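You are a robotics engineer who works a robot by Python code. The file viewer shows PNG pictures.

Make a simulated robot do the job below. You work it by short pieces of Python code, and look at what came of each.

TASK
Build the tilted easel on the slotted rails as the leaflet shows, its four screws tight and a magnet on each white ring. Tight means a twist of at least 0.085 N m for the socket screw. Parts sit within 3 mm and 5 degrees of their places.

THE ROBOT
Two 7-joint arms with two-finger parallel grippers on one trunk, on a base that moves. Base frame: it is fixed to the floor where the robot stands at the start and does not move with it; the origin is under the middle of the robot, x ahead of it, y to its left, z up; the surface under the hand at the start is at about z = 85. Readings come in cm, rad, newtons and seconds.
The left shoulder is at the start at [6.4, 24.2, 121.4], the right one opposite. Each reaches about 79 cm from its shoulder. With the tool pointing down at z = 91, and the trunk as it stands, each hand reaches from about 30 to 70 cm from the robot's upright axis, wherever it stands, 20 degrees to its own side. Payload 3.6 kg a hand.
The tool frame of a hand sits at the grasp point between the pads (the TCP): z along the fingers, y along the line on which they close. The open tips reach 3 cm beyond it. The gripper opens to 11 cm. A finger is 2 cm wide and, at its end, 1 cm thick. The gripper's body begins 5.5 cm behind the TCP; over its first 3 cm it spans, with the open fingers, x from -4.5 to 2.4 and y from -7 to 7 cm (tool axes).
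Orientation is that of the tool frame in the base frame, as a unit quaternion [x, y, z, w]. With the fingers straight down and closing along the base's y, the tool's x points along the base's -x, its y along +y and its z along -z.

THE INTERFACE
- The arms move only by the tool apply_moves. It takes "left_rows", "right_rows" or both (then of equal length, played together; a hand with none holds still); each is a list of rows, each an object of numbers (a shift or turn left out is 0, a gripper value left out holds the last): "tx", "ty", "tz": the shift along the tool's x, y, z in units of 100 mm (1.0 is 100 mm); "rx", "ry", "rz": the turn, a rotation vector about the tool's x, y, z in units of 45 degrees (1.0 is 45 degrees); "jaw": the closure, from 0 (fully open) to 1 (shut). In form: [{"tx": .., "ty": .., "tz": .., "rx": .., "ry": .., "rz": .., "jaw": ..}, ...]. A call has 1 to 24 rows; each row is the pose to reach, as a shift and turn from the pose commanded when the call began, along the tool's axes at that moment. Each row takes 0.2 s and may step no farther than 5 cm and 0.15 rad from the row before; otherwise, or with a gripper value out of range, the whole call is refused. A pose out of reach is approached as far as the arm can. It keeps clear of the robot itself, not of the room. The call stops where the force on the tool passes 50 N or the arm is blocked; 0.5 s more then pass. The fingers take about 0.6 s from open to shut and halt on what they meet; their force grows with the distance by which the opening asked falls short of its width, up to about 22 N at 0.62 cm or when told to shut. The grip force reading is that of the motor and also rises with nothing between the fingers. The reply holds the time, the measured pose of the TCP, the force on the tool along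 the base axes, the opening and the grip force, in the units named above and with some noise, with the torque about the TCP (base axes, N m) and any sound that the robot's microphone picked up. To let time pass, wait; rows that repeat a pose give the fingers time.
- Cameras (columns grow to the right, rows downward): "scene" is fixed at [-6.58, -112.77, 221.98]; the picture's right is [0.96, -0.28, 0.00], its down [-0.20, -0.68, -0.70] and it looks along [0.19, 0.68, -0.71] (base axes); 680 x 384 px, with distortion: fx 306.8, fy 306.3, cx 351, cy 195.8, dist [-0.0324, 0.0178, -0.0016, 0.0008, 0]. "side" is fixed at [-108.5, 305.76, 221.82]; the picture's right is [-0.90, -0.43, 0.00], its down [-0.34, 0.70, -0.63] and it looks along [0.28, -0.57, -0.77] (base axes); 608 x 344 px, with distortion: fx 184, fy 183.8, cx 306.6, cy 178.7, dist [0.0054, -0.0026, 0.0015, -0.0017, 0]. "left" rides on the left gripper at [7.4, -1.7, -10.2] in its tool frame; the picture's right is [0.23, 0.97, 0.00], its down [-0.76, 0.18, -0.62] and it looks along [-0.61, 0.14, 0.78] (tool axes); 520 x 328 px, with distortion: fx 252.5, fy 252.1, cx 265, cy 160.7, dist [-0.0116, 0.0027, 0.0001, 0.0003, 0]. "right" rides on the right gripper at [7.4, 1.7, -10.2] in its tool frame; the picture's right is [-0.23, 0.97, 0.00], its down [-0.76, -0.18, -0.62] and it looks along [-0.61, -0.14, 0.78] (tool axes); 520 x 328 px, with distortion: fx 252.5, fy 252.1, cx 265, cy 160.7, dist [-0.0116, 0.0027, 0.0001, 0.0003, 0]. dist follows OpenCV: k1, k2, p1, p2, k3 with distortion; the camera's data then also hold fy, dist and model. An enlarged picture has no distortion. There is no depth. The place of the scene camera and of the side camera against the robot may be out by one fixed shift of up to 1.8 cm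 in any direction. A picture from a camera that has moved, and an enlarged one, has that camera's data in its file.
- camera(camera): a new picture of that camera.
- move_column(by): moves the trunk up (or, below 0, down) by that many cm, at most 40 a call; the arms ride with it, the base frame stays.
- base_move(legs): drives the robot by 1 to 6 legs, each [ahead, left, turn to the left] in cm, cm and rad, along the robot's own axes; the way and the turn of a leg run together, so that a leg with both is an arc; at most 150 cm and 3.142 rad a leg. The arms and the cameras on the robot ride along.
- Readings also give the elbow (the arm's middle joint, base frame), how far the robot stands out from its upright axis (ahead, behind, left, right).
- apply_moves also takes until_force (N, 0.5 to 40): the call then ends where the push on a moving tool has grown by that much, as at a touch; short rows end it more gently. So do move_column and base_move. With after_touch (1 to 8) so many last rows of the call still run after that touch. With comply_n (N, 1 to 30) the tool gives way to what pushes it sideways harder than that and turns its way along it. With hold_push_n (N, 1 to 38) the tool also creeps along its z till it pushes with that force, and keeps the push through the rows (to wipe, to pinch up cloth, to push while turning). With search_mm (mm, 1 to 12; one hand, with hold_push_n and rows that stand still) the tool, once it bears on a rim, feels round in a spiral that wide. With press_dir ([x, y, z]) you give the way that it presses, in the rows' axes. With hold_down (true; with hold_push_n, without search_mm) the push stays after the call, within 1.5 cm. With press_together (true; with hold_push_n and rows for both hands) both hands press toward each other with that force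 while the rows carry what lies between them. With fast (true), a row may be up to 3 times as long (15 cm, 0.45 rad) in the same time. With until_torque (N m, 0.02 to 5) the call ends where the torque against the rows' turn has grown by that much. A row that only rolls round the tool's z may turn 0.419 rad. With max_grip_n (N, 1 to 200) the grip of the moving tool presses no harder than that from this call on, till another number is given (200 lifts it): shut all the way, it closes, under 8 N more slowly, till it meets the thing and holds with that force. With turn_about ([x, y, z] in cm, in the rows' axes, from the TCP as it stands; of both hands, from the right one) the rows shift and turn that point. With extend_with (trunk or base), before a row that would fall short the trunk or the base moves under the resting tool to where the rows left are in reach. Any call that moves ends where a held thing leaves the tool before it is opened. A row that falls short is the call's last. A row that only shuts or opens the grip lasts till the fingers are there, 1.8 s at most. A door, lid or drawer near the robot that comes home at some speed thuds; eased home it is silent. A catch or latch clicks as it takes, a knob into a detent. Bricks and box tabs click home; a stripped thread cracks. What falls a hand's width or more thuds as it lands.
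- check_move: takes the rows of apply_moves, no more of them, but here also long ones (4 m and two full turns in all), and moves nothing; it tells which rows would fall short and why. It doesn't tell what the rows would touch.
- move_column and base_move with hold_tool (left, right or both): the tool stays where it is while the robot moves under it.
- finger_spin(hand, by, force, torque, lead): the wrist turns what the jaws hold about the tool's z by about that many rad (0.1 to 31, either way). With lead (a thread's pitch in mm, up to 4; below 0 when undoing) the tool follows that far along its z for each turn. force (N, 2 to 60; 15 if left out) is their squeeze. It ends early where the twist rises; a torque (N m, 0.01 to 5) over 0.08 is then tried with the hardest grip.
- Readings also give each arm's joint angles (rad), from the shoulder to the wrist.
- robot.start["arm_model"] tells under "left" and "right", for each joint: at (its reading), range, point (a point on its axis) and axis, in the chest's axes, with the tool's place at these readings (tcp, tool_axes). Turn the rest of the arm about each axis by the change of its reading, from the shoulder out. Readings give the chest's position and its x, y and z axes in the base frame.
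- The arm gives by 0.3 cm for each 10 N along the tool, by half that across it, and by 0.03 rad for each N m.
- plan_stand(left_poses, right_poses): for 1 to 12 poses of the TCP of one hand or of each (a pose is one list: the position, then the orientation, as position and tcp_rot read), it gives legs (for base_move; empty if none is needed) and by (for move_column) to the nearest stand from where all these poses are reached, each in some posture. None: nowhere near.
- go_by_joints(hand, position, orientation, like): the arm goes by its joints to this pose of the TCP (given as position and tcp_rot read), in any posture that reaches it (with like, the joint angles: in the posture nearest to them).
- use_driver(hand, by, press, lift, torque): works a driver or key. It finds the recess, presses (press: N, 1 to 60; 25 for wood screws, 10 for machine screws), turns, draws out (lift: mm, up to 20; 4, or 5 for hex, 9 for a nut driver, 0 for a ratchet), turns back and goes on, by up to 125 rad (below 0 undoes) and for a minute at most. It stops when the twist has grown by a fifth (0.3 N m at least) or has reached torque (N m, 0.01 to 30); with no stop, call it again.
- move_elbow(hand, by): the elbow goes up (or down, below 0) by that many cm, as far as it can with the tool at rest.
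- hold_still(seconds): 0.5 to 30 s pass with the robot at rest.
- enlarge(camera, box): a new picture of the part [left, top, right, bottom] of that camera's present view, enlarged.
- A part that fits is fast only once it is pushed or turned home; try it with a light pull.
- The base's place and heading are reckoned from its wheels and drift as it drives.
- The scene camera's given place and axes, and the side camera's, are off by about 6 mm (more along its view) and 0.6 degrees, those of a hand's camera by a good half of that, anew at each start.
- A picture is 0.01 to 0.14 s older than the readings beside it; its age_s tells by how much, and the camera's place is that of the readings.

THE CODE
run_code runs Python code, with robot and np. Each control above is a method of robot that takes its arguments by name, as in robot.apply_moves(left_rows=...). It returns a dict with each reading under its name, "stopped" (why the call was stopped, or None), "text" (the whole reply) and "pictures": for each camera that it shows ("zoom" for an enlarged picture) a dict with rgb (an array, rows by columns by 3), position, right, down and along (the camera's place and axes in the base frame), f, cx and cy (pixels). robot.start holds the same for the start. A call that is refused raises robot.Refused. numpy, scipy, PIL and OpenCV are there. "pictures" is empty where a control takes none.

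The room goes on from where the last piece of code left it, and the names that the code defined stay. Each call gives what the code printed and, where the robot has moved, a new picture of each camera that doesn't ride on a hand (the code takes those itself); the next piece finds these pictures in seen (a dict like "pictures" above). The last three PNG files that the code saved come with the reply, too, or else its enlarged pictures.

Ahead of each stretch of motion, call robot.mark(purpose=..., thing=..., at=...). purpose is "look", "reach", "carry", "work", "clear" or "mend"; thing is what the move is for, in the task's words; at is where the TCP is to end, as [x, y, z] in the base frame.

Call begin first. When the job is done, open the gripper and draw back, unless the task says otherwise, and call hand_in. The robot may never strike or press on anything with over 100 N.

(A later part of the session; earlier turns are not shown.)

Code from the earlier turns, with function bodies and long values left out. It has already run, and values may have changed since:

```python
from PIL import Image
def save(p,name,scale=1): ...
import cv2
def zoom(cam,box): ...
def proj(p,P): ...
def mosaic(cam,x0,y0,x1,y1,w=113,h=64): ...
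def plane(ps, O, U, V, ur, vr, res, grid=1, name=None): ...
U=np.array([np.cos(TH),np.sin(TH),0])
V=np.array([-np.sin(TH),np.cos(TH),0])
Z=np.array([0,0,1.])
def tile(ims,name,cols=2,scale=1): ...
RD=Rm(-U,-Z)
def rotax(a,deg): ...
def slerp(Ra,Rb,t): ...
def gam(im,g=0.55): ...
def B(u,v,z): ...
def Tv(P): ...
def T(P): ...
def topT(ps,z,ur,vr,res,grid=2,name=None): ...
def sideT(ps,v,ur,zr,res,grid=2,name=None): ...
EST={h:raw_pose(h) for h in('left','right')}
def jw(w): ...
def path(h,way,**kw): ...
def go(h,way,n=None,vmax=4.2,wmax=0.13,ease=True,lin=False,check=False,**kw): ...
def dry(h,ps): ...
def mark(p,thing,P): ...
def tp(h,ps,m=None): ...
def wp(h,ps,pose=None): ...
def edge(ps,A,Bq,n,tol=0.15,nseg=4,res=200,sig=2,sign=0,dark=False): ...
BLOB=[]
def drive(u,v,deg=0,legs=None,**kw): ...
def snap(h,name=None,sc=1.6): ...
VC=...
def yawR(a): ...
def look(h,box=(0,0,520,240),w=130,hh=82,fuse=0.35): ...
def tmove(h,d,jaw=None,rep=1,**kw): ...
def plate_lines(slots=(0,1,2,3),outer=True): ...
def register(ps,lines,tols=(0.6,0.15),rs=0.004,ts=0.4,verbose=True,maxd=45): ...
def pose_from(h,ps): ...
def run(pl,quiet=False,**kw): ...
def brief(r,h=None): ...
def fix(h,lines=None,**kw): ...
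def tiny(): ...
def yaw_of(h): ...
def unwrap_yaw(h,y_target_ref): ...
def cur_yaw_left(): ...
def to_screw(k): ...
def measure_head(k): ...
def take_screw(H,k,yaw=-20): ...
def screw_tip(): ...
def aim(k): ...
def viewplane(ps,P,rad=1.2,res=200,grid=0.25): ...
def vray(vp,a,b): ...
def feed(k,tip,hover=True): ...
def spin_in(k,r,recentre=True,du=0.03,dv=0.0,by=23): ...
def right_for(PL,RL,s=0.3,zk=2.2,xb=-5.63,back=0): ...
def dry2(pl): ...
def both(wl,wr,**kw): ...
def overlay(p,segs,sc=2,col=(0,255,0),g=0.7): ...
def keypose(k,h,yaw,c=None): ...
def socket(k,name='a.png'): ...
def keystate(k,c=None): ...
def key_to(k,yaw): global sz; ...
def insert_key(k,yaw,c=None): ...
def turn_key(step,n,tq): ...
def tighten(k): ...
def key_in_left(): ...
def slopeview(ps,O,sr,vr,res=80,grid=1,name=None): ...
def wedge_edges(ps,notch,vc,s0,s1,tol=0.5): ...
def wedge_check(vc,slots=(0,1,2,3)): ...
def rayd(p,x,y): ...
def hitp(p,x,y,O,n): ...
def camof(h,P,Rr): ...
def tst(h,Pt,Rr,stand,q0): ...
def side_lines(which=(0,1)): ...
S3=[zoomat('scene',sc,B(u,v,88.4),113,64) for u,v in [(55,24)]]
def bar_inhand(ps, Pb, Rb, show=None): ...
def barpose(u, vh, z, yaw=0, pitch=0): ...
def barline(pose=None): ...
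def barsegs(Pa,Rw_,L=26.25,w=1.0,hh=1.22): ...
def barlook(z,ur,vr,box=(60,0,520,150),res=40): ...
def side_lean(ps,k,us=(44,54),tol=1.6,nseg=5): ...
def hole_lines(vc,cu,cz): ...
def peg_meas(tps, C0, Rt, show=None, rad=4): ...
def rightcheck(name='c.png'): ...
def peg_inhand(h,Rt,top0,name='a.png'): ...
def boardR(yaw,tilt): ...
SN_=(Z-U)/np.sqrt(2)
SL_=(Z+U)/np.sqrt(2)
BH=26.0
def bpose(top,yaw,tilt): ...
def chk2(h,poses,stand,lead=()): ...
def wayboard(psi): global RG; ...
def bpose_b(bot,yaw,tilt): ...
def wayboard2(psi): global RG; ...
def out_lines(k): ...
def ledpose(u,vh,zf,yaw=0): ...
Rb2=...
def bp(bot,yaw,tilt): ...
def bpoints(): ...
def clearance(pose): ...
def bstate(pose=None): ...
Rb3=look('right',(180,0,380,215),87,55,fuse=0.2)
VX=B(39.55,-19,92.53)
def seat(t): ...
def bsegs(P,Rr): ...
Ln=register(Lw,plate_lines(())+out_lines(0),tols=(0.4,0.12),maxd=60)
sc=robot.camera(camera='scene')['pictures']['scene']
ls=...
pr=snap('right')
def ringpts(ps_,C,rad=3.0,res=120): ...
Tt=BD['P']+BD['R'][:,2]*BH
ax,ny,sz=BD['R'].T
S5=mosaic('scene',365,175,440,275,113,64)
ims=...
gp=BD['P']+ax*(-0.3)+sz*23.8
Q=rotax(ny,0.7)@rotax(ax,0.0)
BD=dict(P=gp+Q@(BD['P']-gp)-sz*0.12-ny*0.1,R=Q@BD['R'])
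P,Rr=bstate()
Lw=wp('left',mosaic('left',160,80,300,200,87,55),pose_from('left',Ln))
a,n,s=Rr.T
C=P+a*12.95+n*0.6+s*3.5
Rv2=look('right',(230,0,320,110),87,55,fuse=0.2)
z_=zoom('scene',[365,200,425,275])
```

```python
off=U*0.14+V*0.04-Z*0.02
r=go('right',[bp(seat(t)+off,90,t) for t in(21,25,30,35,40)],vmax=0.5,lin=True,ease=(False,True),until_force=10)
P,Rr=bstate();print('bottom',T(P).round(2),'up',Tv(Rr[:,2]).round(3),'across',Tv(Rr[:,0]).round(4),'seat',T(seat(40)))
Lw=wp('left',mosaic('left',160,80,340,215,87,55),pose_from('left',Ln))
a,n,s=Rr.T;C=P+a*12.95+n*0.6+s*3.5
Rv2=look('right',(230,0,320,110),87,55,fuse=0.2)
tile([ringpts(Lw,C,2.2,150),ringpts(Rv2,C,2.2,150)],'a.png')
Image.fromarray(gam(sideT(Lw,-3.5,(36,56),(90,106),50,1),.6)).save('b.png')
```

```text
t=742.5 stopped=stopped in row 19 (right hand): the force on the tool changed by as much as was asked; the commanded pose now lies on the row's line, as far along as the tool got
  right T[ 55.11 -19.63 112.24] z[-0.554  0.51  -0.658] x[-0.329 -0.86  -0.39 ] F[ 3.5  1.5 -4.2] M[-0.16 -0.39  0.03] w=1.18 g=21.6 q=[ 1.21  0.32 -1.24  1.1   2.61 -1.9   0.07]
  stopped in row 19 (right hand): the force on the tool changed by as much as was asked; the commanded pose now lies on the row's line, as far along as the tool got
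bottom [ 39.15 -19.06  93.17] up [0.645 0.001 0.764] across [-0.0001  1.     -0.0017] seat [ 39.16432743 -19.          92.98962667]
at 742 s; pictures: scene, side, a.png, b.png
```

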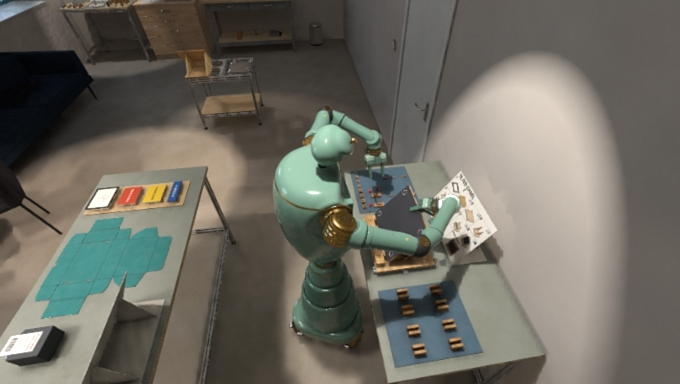

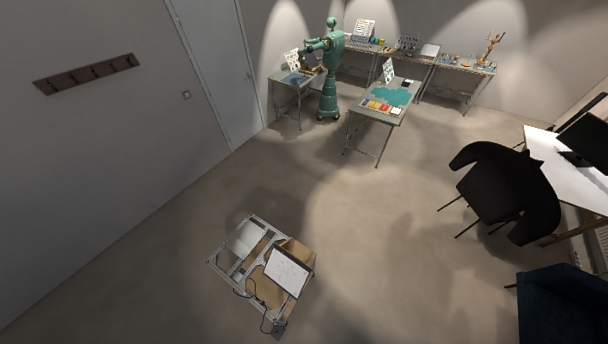

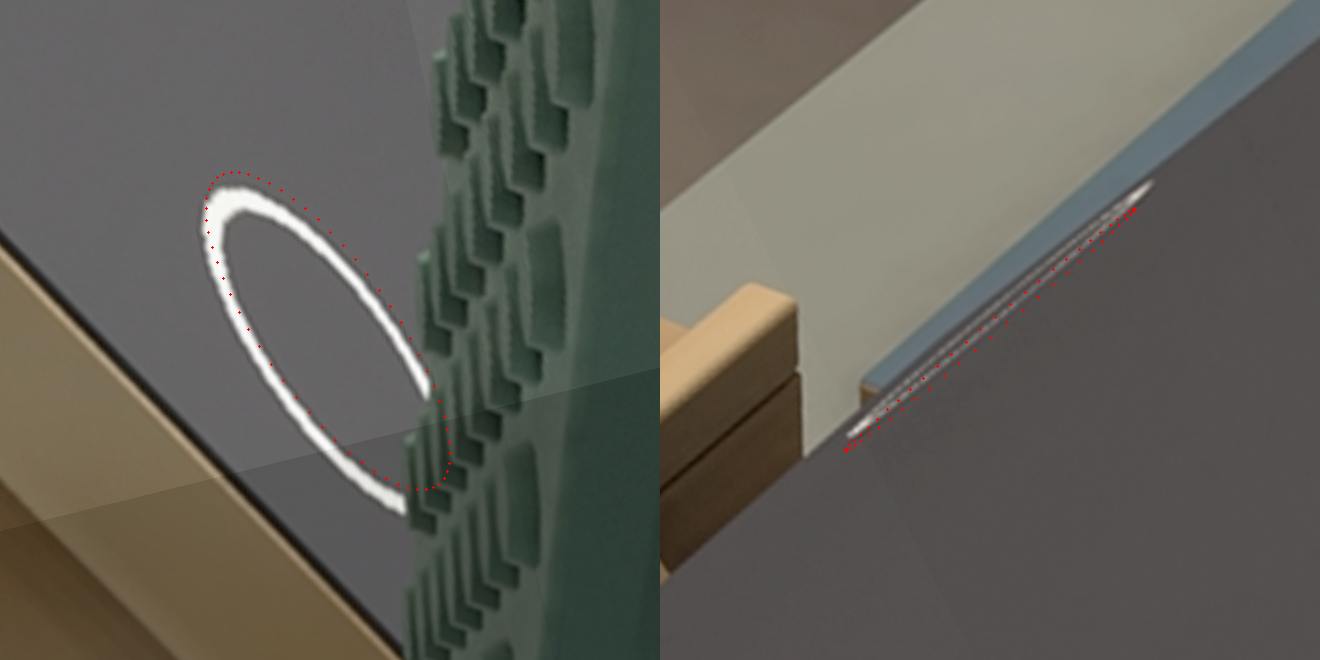

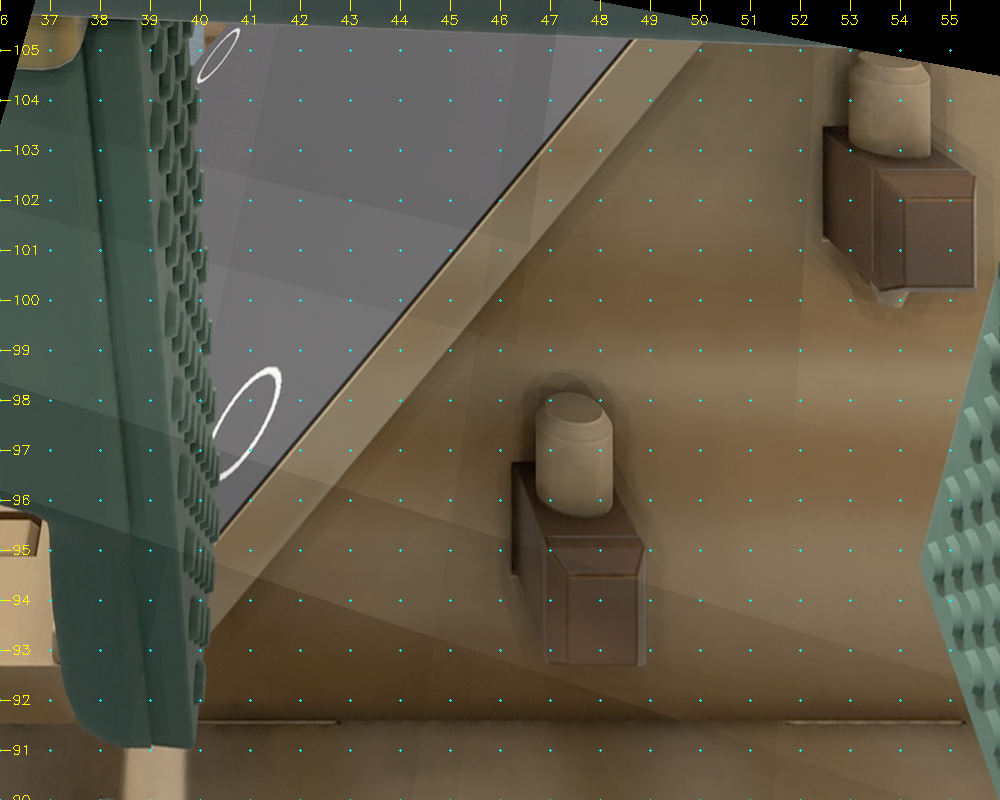

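```python
off=P-seat(40.2)+V*0.02+U*0.05
r=go('right',[bp(seat(t)+off,90,t) for t in(42.5,45.6)],vmax=0.3,lin=True,ease=False,until_force=7)
P,Rr=bstate();print('bottom',T(P).round(2),'up',Tv(Rr[:,2]).round(3),'across',Tv(Rr[:,0]).round(4),'seat',T(seat(45)))
Lw=wp('left',mosaic('left',160,80,340,215,87,55),pose_from('left',Ln))
Image.fromarray(gam(sideT(Lw,-3.5,(36,56),(90,106),50,1),.6)).save('b.png')
snap('right','a.png')
```

```text
t=744.7 stopped=None
  right T[ 56.66 -19.56 110.77] z[-0.611  0.509 -0.606] x[-0.359 -0.861 -0.36 ] F[-4.3  0.4 -1.1] M[-0.17 -0.59 -0.13] w=1.18 g=22.2 q=[ 1.19  0.19 -1.15  0.81  2.67 -2.1   0.08]
bottom [ 39.15 -19.04  93.13] up [0.714 0.    0.7  ] across [-0.0003  1.     -0.0001] seat [ 39.12573593 -19.          92.95426407]
at 745 s; pictures: scene, side, b.png, a.png
```

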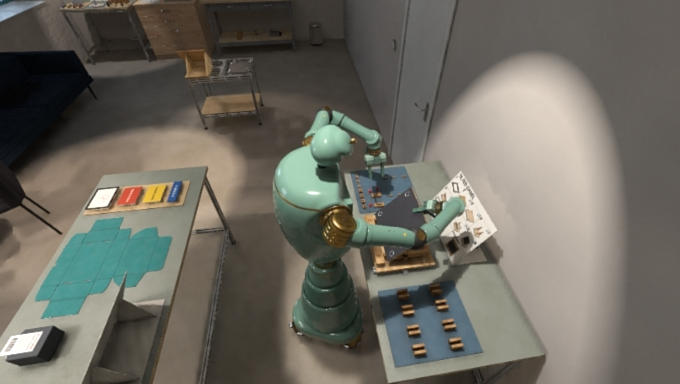

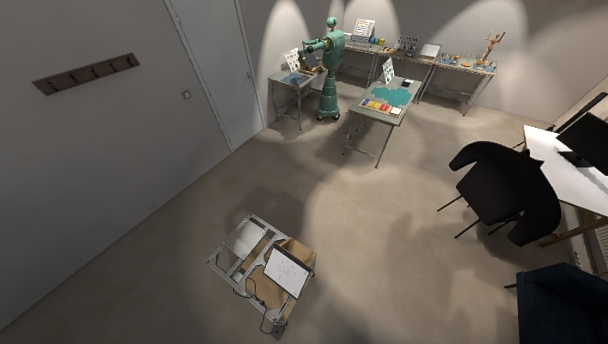

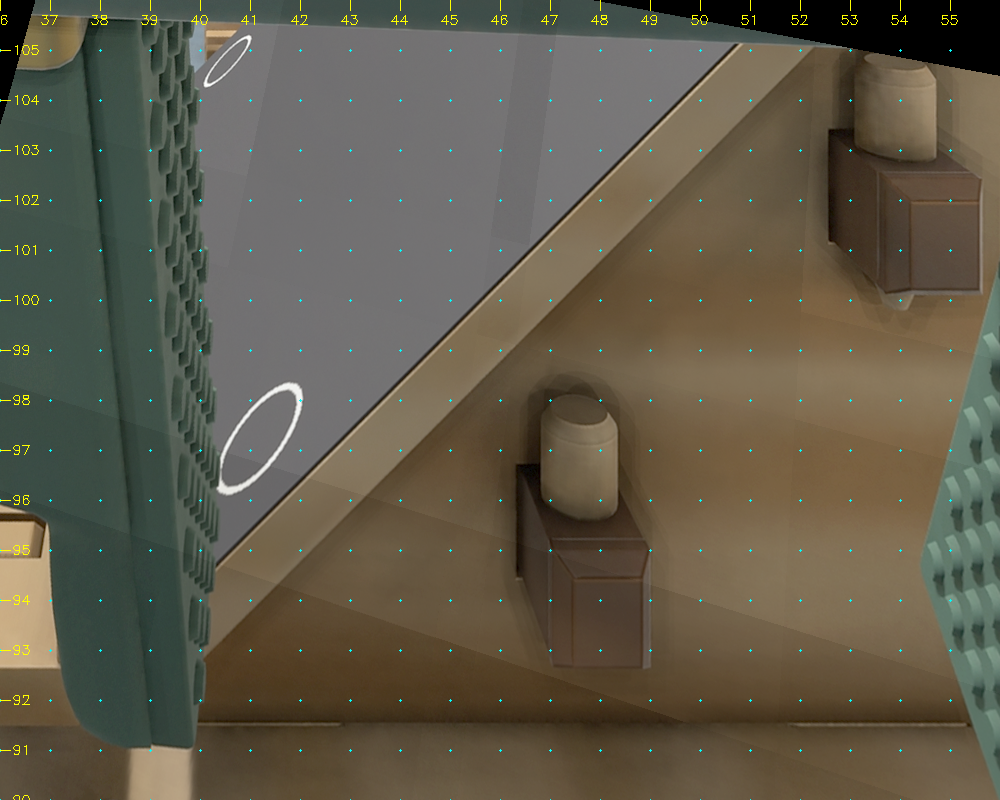

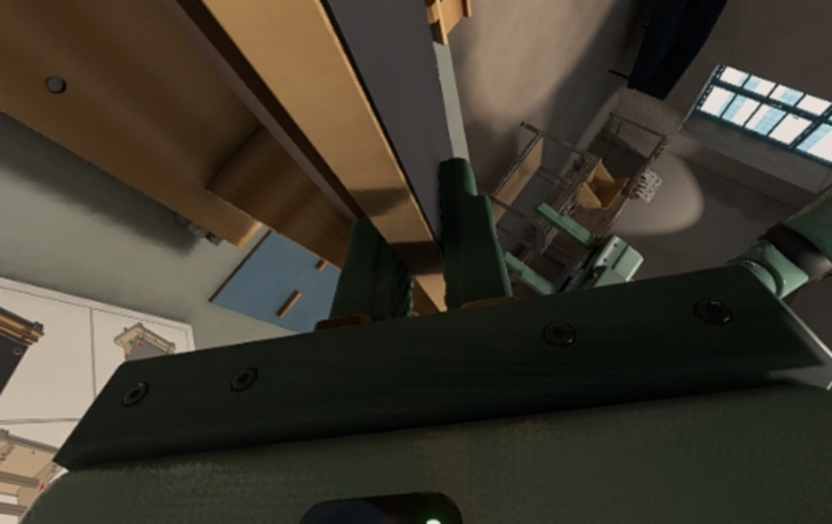

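```python
Lp0=VC['Lp'];ims=[]
for ps_,P_ in((VC['Lb'],B(46,38.7,86.7)),(Lp0,B(41.2,20.8,86.7)),(VC['Lb'],B(46.3,22.6,86.7))):
    o=T(ps_[0]['position']);d=P_-ps_[0]['position'];d[2]=0;d/=np.linalg.norm(d);e1=np.cross(d,Z)
    ims.append(gam(plane(ps_,P_*np.array([1,1,0]),e1,Z,(-2,2),(89.5,84),100,0.5),.7));print(o.round(1))
tile(ims,'a.png',3)
Image.fromarray(gam(topT(VC['L4'],88.0,(36,50),(6,42),30,2),.7)).save('b.png')
RP=rotax(V,-45)@RD
FACE=VX+SN_*1.2
def ring(i,j): return FACE+V*(12.95*i)+SL_*(3.45 if j==0 else 22.45)
for st in[(-1,-12,0,-10),(-1,-14,0,-5),(0,-14,-5,0),(-1,-12,0,0)]:
    seq=[(B(40,12,103),rotax(Z,-45)@RD),(B(39.2,9.3,95),RD),(B(39.2,9.3,88.7),RD),(B(38,2,101),rotax(V,-30)@RD),(ring(1,0)+SN_*3.3,RP),(B(41.2,20.8,88.7),RD),(B(37,-2,103),RP),(ring(-1,0)+SN_*7,RP),(ring(-1,0)+SN_*3.3,RP),(B(37,-2,103),RP),(B(46.3,22.6,88.7),RD),(ring(1,1)+SN_*7,RP),(ring(1,1)+SN_*3.3,RP),(B(46,38.7,88.7),RD),(ring(1,1)+SN_*8,RP),(ring(-1,1)+SN_*7,RP),(ring(-1,1)+SN_*3.3,RP)]
    print(st,chk2('left',seq[:9],st)[:200],'|',chk2('left',seq[:3]+seq[10:],st)[:200])
```

```text
[54.1 48.7 99.4]
[ 33.7  35.  100.8]
[54.1 48.7 99.4]
(-1, -12, 0, -10) left hand would fall short: row 8, 9 (row 8: the arm would meet the other arm; short by 2.3 cm and 0.0 rad; no clear posture reaches the last pose from here; it does with the base -7.1 cm ahead and -7 | left hand would fall short: row 9, 10 (row 9: the arm would meet the other arm; short by 10.9 cm and 0.0 rad; no clear posture reaches the last pose from here; it does with the base 10.0 cm ahead and 
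(-1, -14, 0, -5) every row is in reach | left hand would fall short: row 9, 10 (row 9: the arm would meet the other arm; short by 7.6 cm and 0.0 rad; the last pose is in reach with the trunk moved by -10.0 cm; with extend_with the robot look
(0, -14, -5, 0) every row is in reach | left hand would fall short: row 9, 10 (row 9: the arm would meet the other arm; short by 3.1 cm and 0.0 rad; the last pose is in reach with the trunk moved by -15.0 cm; with extend_with the robot look
(-1, -12, 0, 0) left hand would fall short: row 8, 9 (row 8: joint 2 at its end (1 is at the shoulder); short by 1.0 cm and 0.0 rad; no clear posture reaches the last pose from here; it does with the base -7.1 cm ahe | left hand would fall short: row 9, 10 (row 9: the arm would meet the other arm; short by 8.8 cm and 0.0 rad; no clear posture reaches the last pose from here; it does with the base 0.0 cm ahead and -1
at 745 s; pictures: scene, side, a.png, b.png
```

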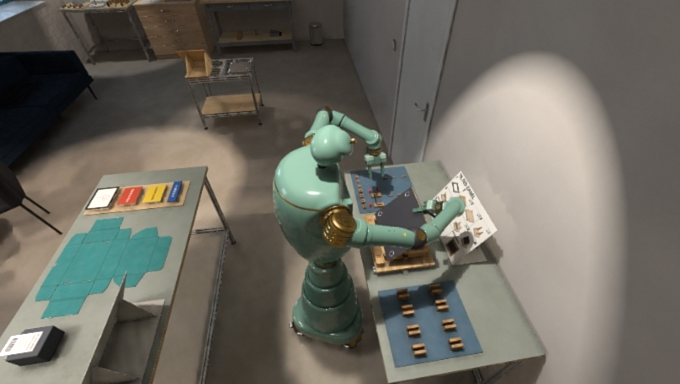

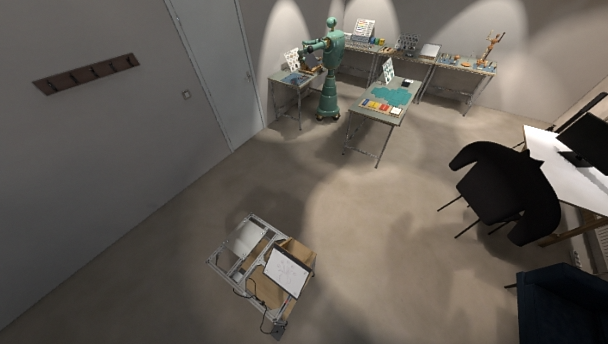

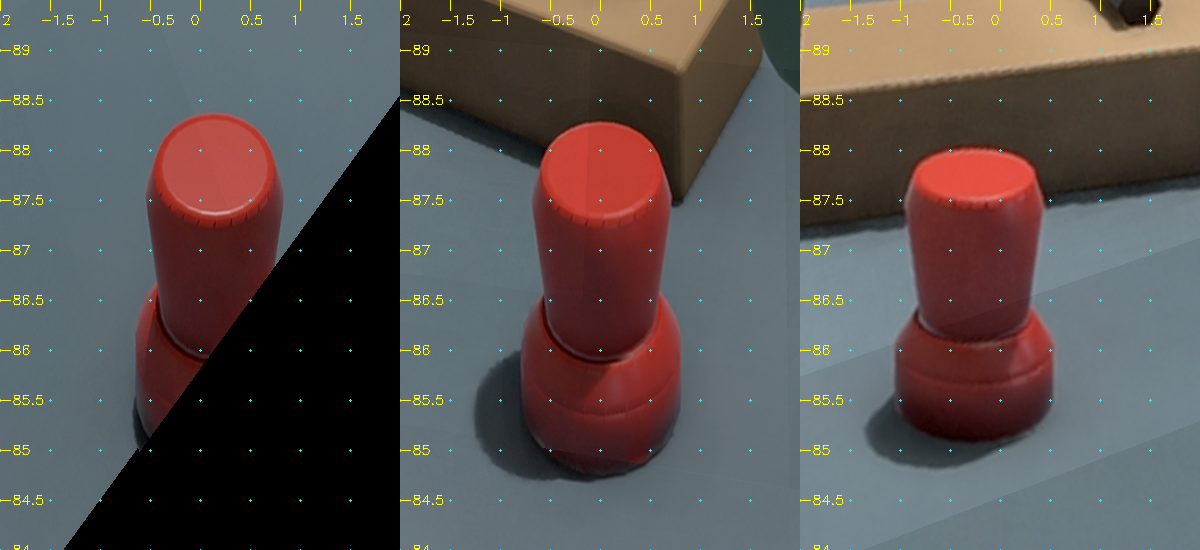

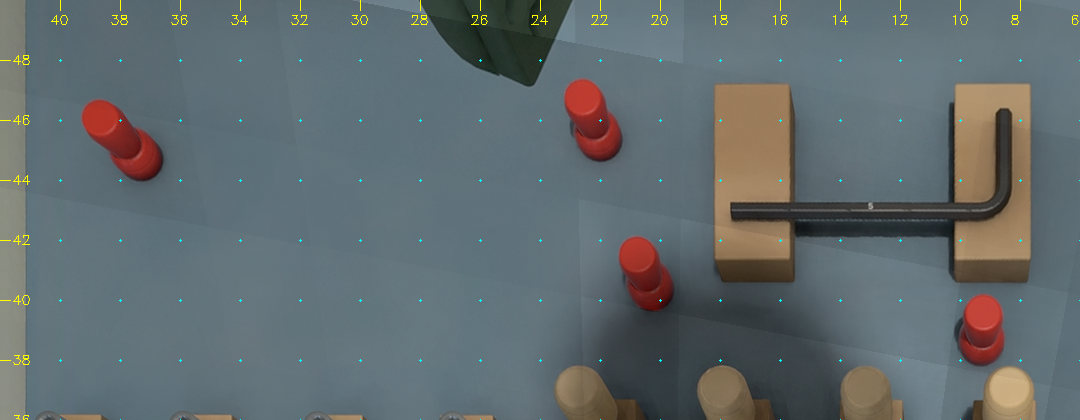

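```python
Pq,Rq_=EST['right']
Rpark=rotax(V,-10)@yawR(30)
way=[(Pq+SL_*5.0-V*1.5+SN_*0.15,Rq_,jw(3.6)),(Pq+SL_*5.6-V*4+SN_*6,rotax(V,-15)@Rq_),(B(50,-42,121),slerp(Rq_,Rpark,.7)),(B(45,-60,117),Rpark,jw(5))]
c=dry('right',path('right',way));print(c)
if 'every row' in c:
    mark('clear','board',way[-1][0])
    r=run({'right':[(Pq,Rq_,jw(3.4))]})
    r=go('right',way)
    Lw=wp('left',mosaic('left',160,80,340,215,87,55),pose_from('left',Ln))
    Image.fromarray(gam(sideT(Lw,-3.5,(36,56),(90,106),50,1),.6)).save('b.png')
    z_=zoom('scene',[360,185,445,280]);save(z_,'a.png',2.0)
    for st in[(-1,-14,0,-5),(0,-14,-5,0),(0,-16,-3,0),(0,-16,0,0),(1,-14,-8,0)]:
        print(st,chk2('left',seq[:9],st)[:200],'|',chk2('left',seq[:3]+seq[10:],st)[:200])
```

```text
every row is in reach
t=746.0 stopped=None
  right T[ 56.73 -19.45 110.66] z[-0.612  0.508 -0.606] x[-0.361 -0.861 -0.358] F[-0.4 -1.3 -0.2] M[ 0.01 -0.01 -0.03] w=3.41 g=0.1 q=[ 1.19  0.18 -1.15  0.81  2.67 -2.11  0.08]
  right_mean force: [-1.15, -0.49, -0.82]
t=749.9 stopped=None
  right T[ 45.13 -59.98 116.6 ] z[ 0.178  0.001 -0.984] x[-0.851 -0.502 -0.155] F[0.7 0.4 0.3] M[ 0.02 -0.02  0.04] w=4.92 g=0.0 q=[ 1.02  1.7  -1.07  2.28  1.92 -1.58  0.67]
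(-1, -14, 0, -5) every row is in reach | every row is in reach
(0, -14, -5, 0) every row is in reach | every row is in reach
(0, -16, -3, 0) every row is in reach | every row is in reach
(0, -16, 0, 0) every row is in reach | every row is in reach
(1, -14, -8, 0) every row is in reach | every row is in reach
at 750 s; pictures: scene, side, b.png, a.png
```

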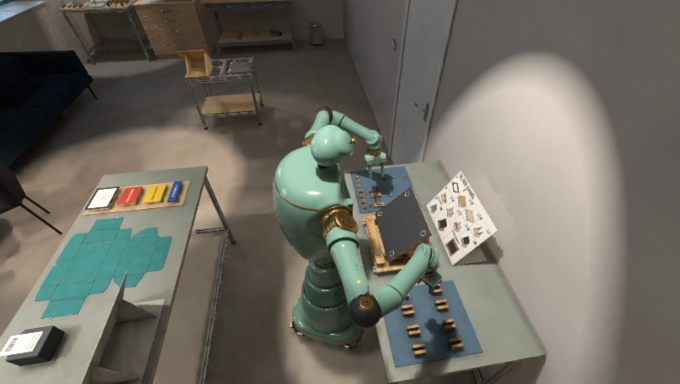

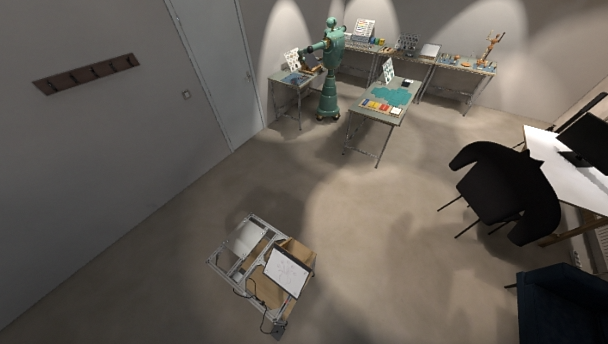

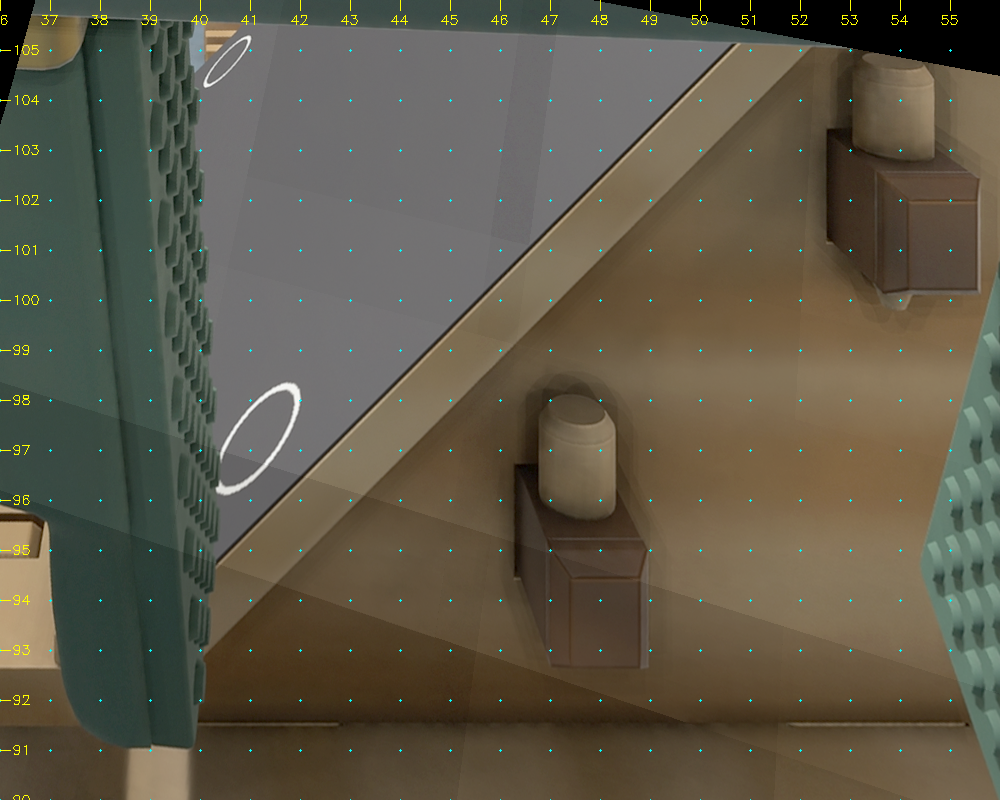

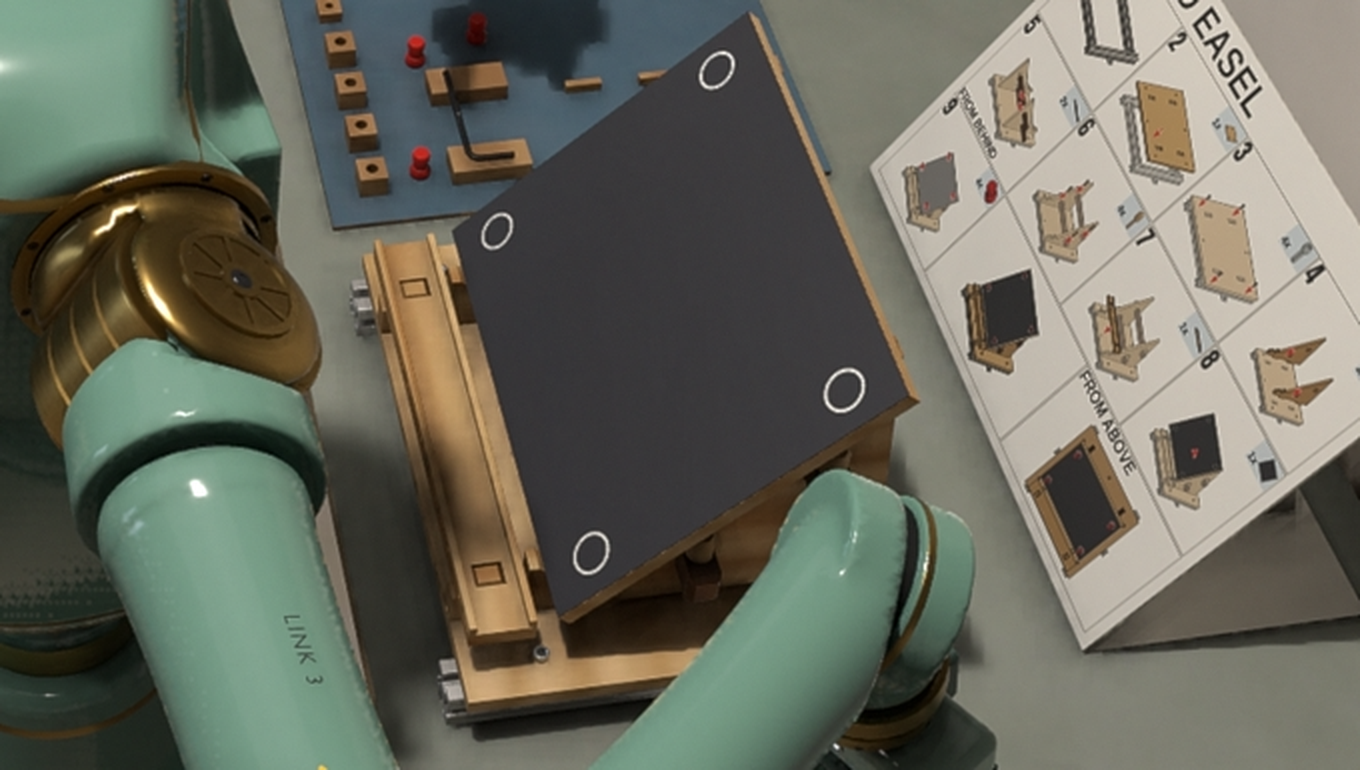

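```python
MAG=[(39.25,9.3),(41.2,20.8),(46.25,22.6),(46.0,38.7)]
mark('reach','first magnet',B(*MAG[0],89.4))
r=drive(0.5,-14.5,-5)
r=go('left',[(B(39.5,10,99),slerp(EST['left'][1],RD,.8)),(B(*MAG[0],92.8),RD,jw(2.8))],check=True)
def magfind(uv,name='b.png',ztop=87.8):
    L=look('left',(170,0,350,170),87,55,fuse=0.35);BLOB.clear()
    red=lambda im:im[...,0]-im[...,1]
    Image.fromarray(gam(topT(L,ztop,(uv[0]-3,uv[0]+3),(uv[1]-3.5,uv[1]+3.5),100,0.5),.7)).save(name)
    print('tcp',T(EST['left'][0]).round(2),'cam',T(L[0]['position']).round(2));return L
L=magfind(MAG[0]);snap('left','a.png')
```

```text
t=751.9 stopped=None
  left T[ 41.09  14.22 108.02] z[-0.038 -0.422 -0.906] x[ 0.072  0.903 -0.423] F[-0.   0.3  0.9] M[ 0.   -0.03  0.04] w=5.95 g=0.0 q=[ 1.59  1.3  -1.92  1.9   2.19 -1.18 -0.8 ]
  right T[ 28.5  -59.3  116.52] z[ 0.172 -0.037 -0.984] x[-0.934 -0.323 -0.151] F[0.3 0.  0.1] M[ 0.01 -0.03  0.01] w=4.92 g=0.1 q=[ 1.02  1.7  -1.07  2.28  1.92 -1.58  0.67]
stand [  0.67 -14.23  -4.98  14.88]
t=755.4 stopped=None
  left T[38.97  9.26 92.75] z[ 0.    -0.002 -1.   ] x[-1.    -0.001 -0.   ] F[-0.3 -0.4  0. ] M[-0.03 -0.01  0.01] w=2.78 g=0.2 q=[ 1.37  0.86 -2.12  1.83  1.46 -1.09  1.53]
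tcp [39.02  9.25 92.77] cam [ 31.72   7.5  102.63]
at 755 s; pictures: scene, side, b.png, a.png
```

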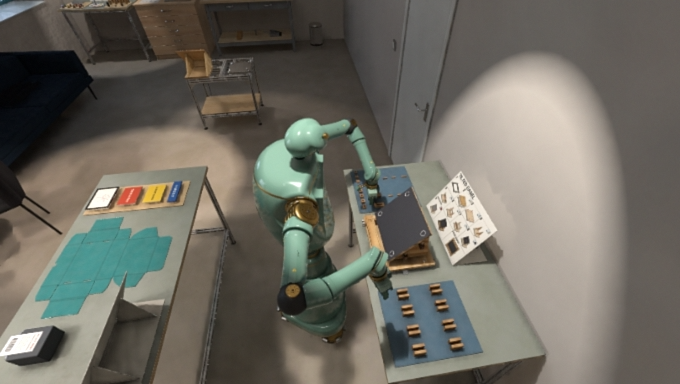

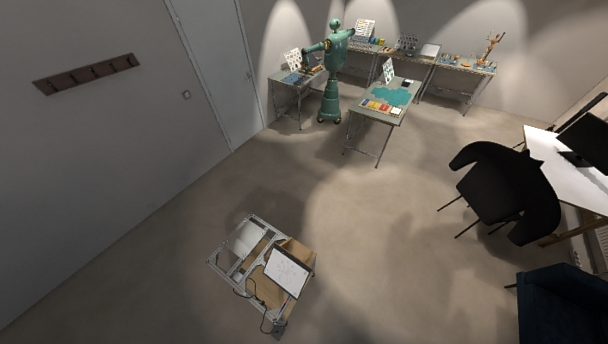

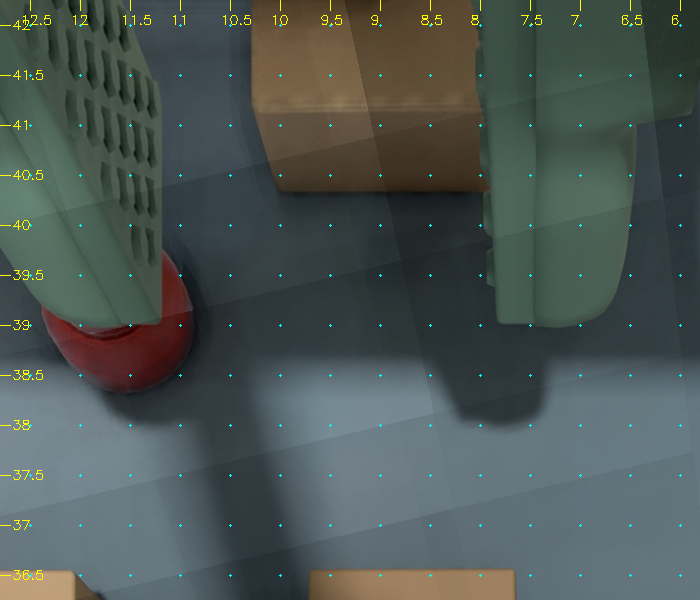

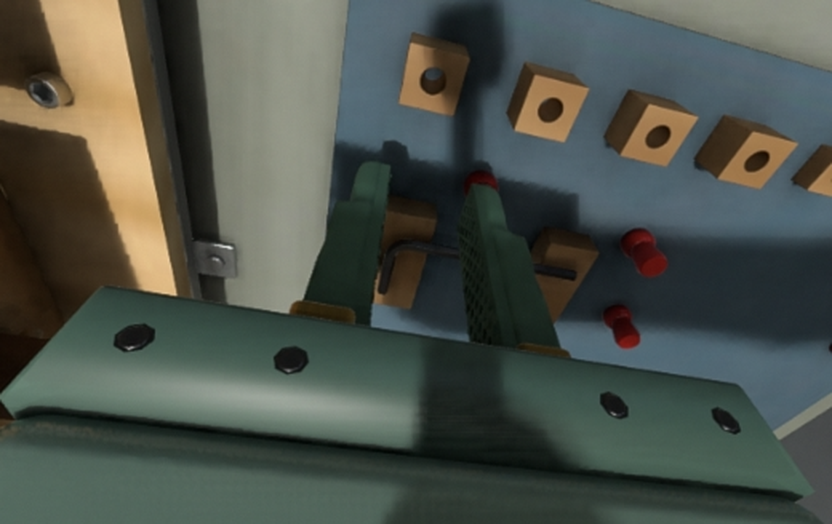

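```python
S6=mosaic('scene',355,160,420,225,113,64)
now=gam(topT(S6,86.5,(30,52),(2,28),30,2),.8)
bef=gam(topT([z_],86.5,(30,52),(2,28),30,2),.8)
early=gam(topT(S3,86.5,(30,52),(2,28),30,2),.8)
tile([bef,now],'a.png')
L=look('left',(100,0,520,200),87,55,fuse=0.2)
Image.fromarray(gam(topT(L,85.7,(33,50),(4,28),45,1),.7)).save('b.png')
tile([gam(topT(VC[k],85.7,(33,50),(4,28),30,1),.7) for k in('L4','Lp')],'c.png')
```

```text
at 755 s; pictures: a.png, b.png, c.png
```

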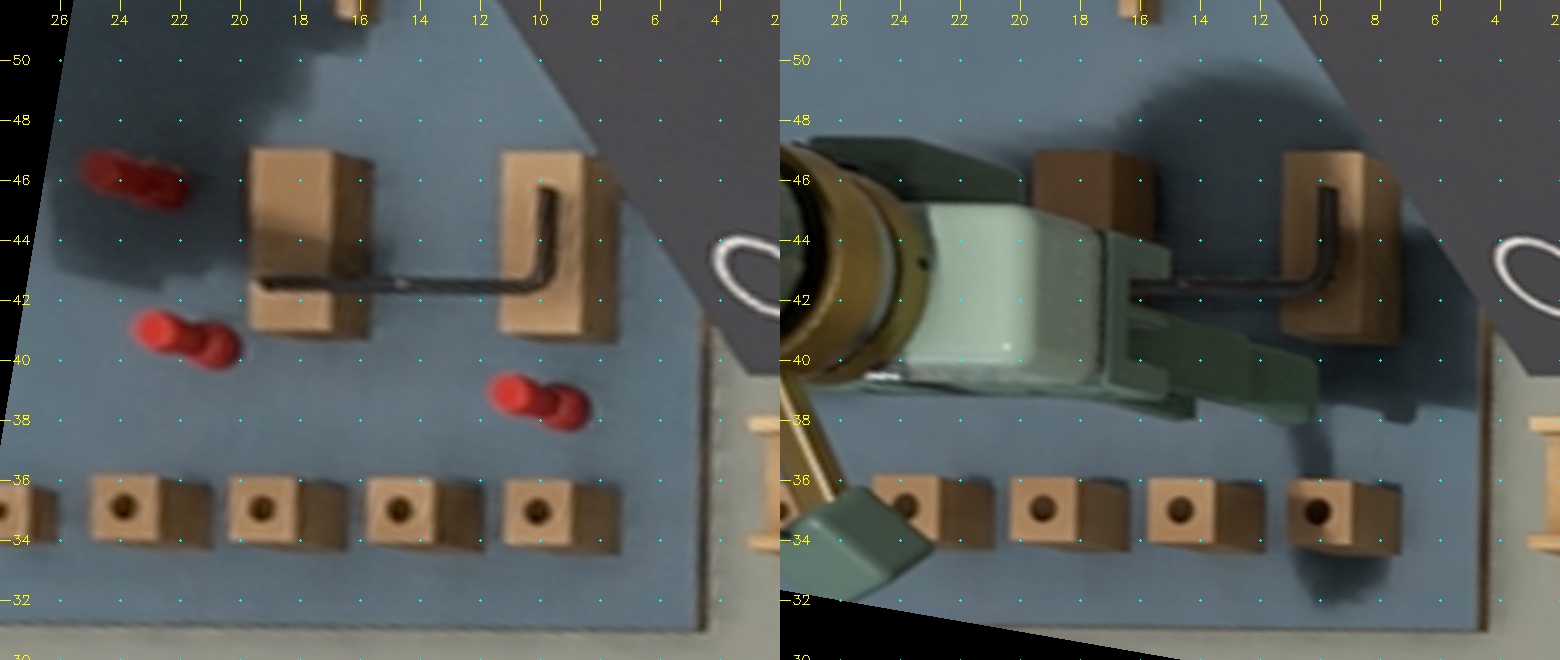

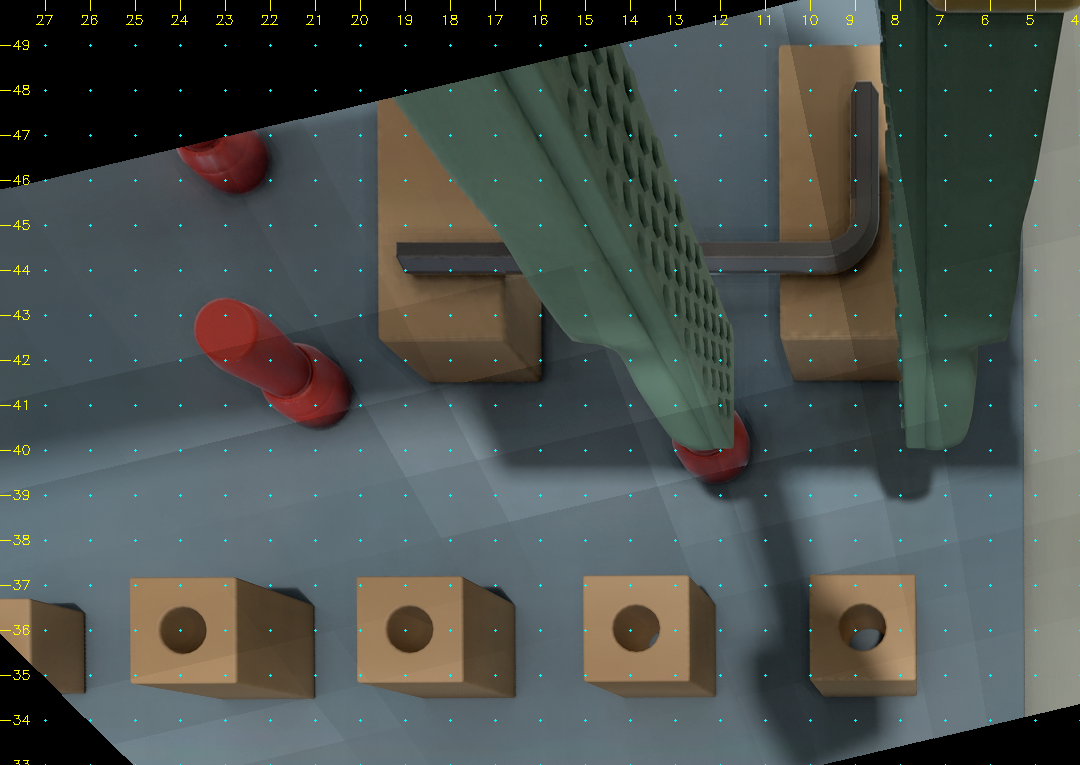

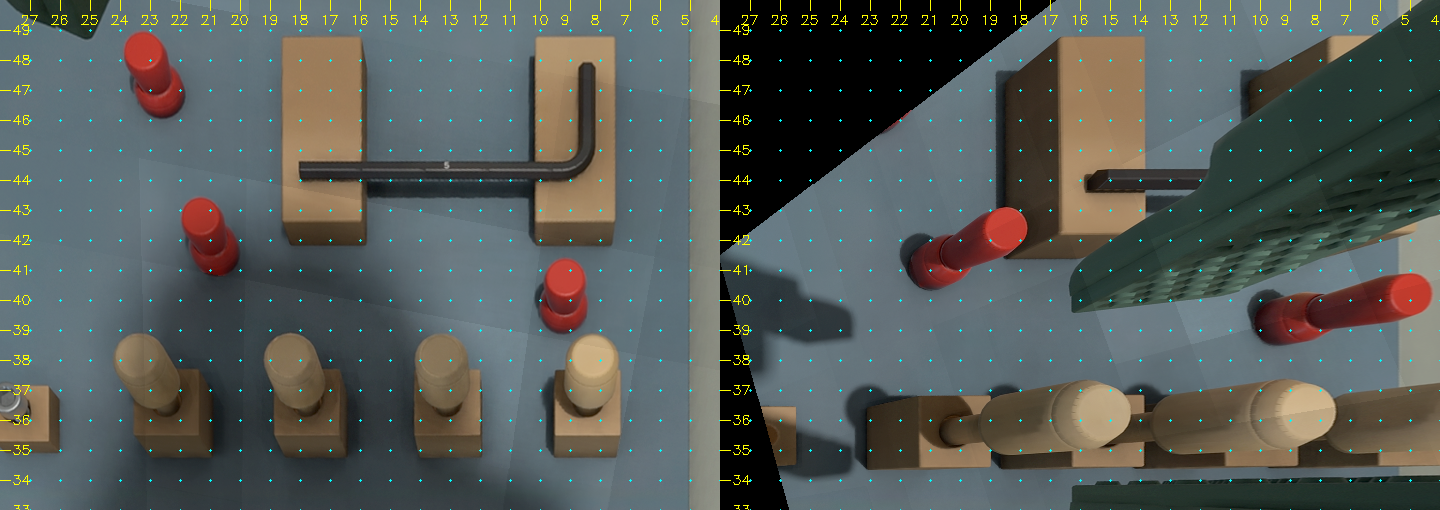

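```python
print(r['text'])
z1=zoom('left',[270,85,335,135]);save(z1,'a.png',1.5)
sd=robot.camera(camera='side')['pictures']['side']
q=proj(sd,B(40,11,88));print(q)
z2=zoom('side',[q[0]-22,q[1]-14,q[0]+22,q[1]+14]);save(z2,'b.png',1.5)
q=proj(sc,B(40,11,88));z3=zoom('scene',[q[0]-22,q[1]-16,q[0]+22,q[1]+14]);save(z3,'c.png',1.5)
```

```text
time_s: 755.4
left_position: [39.77, 4.38, 92.75]
left_tcp_rot: [0.058, 0.998, -0.001, 0.0]
left_wrist_force: [-0.3, -0.4, 0.0]
left_torque: [-0.03, -0.01, 0.01]
left_grip_width: 2.78
left_grasp_force: 0.2
left_joint angles: [1.372, 0.859, -2.117, 1.831, 1.463, -1.091, 1.529]
left_elbow: [32.29, 25.91, 129.69]
right_position: [21.32, -62.47, 116.55]
right_tcp_rot: [-0.105, 0.991, -0.036, 0.081]
right_wrist_force: [0.1, 0.3, -0.7]
right_torque: [0.0, 0.01, -0.01]
right_grip_width: 4.92
right_grasp_force: 0.1
right_joint angles: [1.019, 1.705, -1.072, 2.276, 1.922, -1.581, 0.67]
right_elbow: [-9.78, -69.37, 138.63]
left joints allow a turn about the tool's z of: [4.538, -1.396]
trunk travel left (down, up): [-47.9, 28.4]
robot x, y, heading: [-1.0, -14.49, -0.204]
stands out: [41.6, 29.9, 53.8, 62.2]
chest position: [0.18, -14.97, 136.53]
chest axes: [[0.9794, -0.1987, -0.0354], [0.1988, 0.98, 0.0001], [0.0346, -0.0071, 0.9994]]
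[304.02493229  77.19015344]
at 755 s; pictures: a.png, b.png, c.png
```

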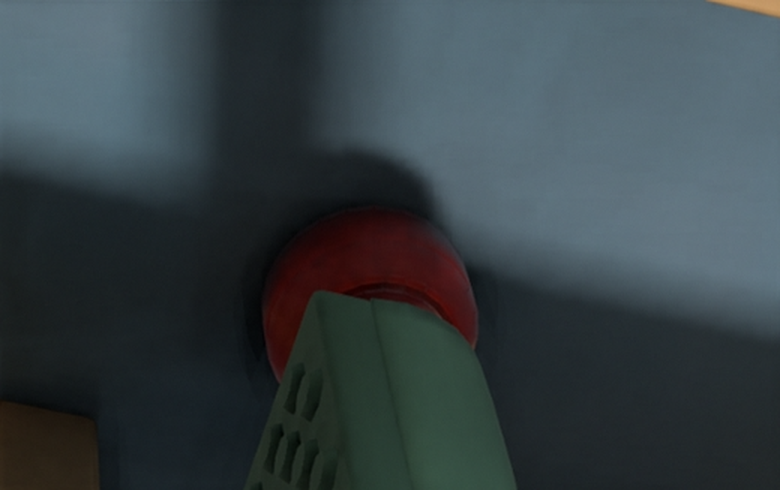

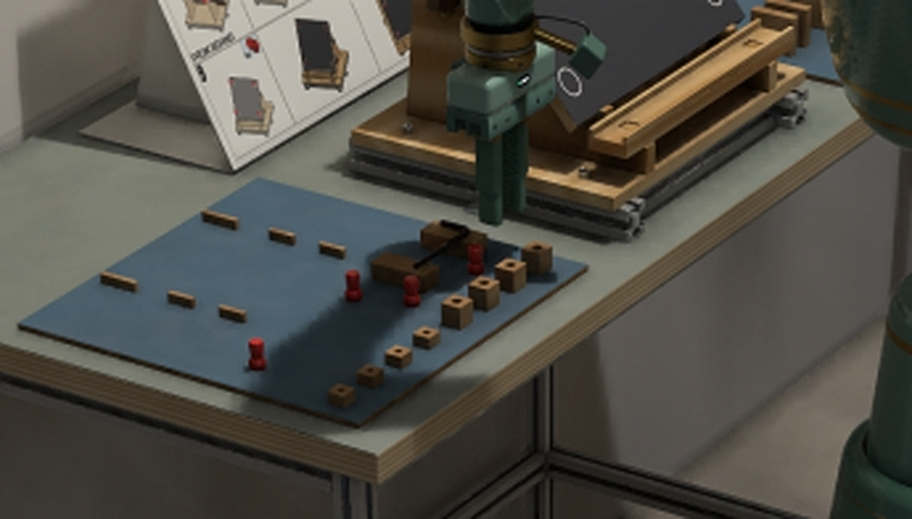

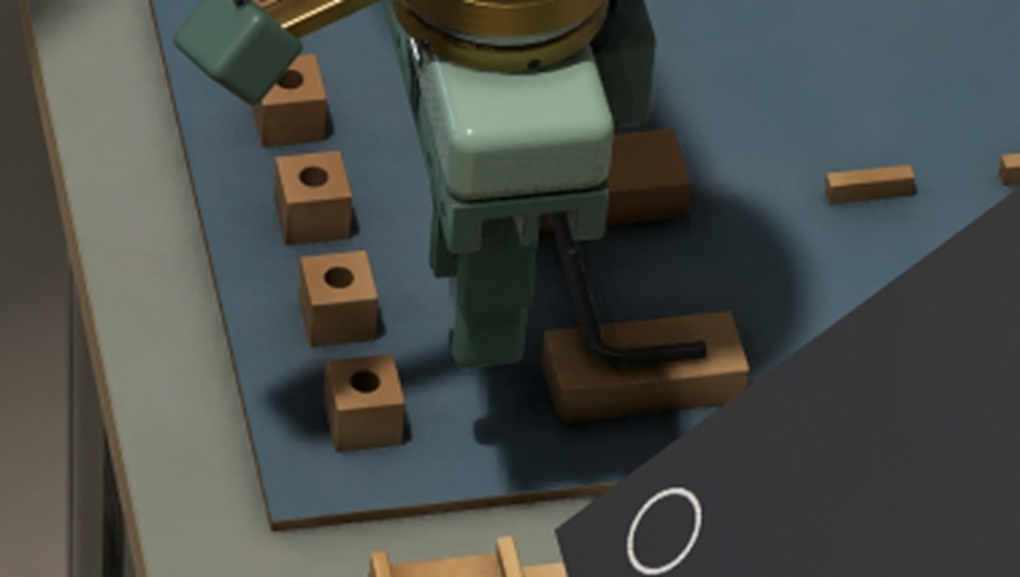

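```python
def magfoot(L,uv,show='b.png',z=85.7):
    # red silhouette on a plane through the foot
    im=topT(L,z,(uv[0]-2,uv[0]+4),(uv[1]-2.5,uv[1]+2.5),100,0).astype(float)
    m=(im[...,0]>1.7*im[...,1])&(im[...,0]>25)
    Image.fromarray(gam(topT(L,z,(uv[0]-2,uv[0]+4),(uv[1]-2.5,uv[1]+2.5),100,0.5),.7)).save(show)
    if m.sum()<500: print('no magnet');return None
    ys,xs=np.nonzero(m);o=T(L[0]['position']);k=(o[2]-85.4)/(o[2]-z)
    y1=np.percentile(ys,99.9);un=uv[0]+4-y1/100;sel=(ys>y1-25);vc=uv[1]+2.5-(xs[sel].min()+xs[sel].max())/200
    c=np.array([o[0]+(un-o[0])*k+0.8,o[1]+(vc-o[1])*k]);print('magnet',c.round(2));return c
mark('reach','first magnet',B(40.15,12.19,89.4))
r=go('left',[(B(39.9,11.6,92.4),RD),(B(40.15,12.19,91.3),RD,jw(2.5))],vmax=1.6)
L=look('left',(200,20,350,150),87,55,fuse=0.3);c=magfoot(L,(40.2,12.2));print(T(EST['left'][0]))
snap('left','a.png')
```

```text
t=756.6 stopped=None
  left T[40.29 12.17 91.32] z[-0.002 -0.    -1.   ] x[-1.    -0.001  0.002] F[0.1 0.6 0.1] M[ 0.02 -0.03  0.  ] w=2.58 g=0.0 q=[ 1.36  0.88 -2.14  1.74  1.49 -1.01  1.39]
magnet [40.74 14.39]
[40.24065892 12.12844514 91.272039  ]
at 757 s; pictures: scene, side, b.png, a.png
```

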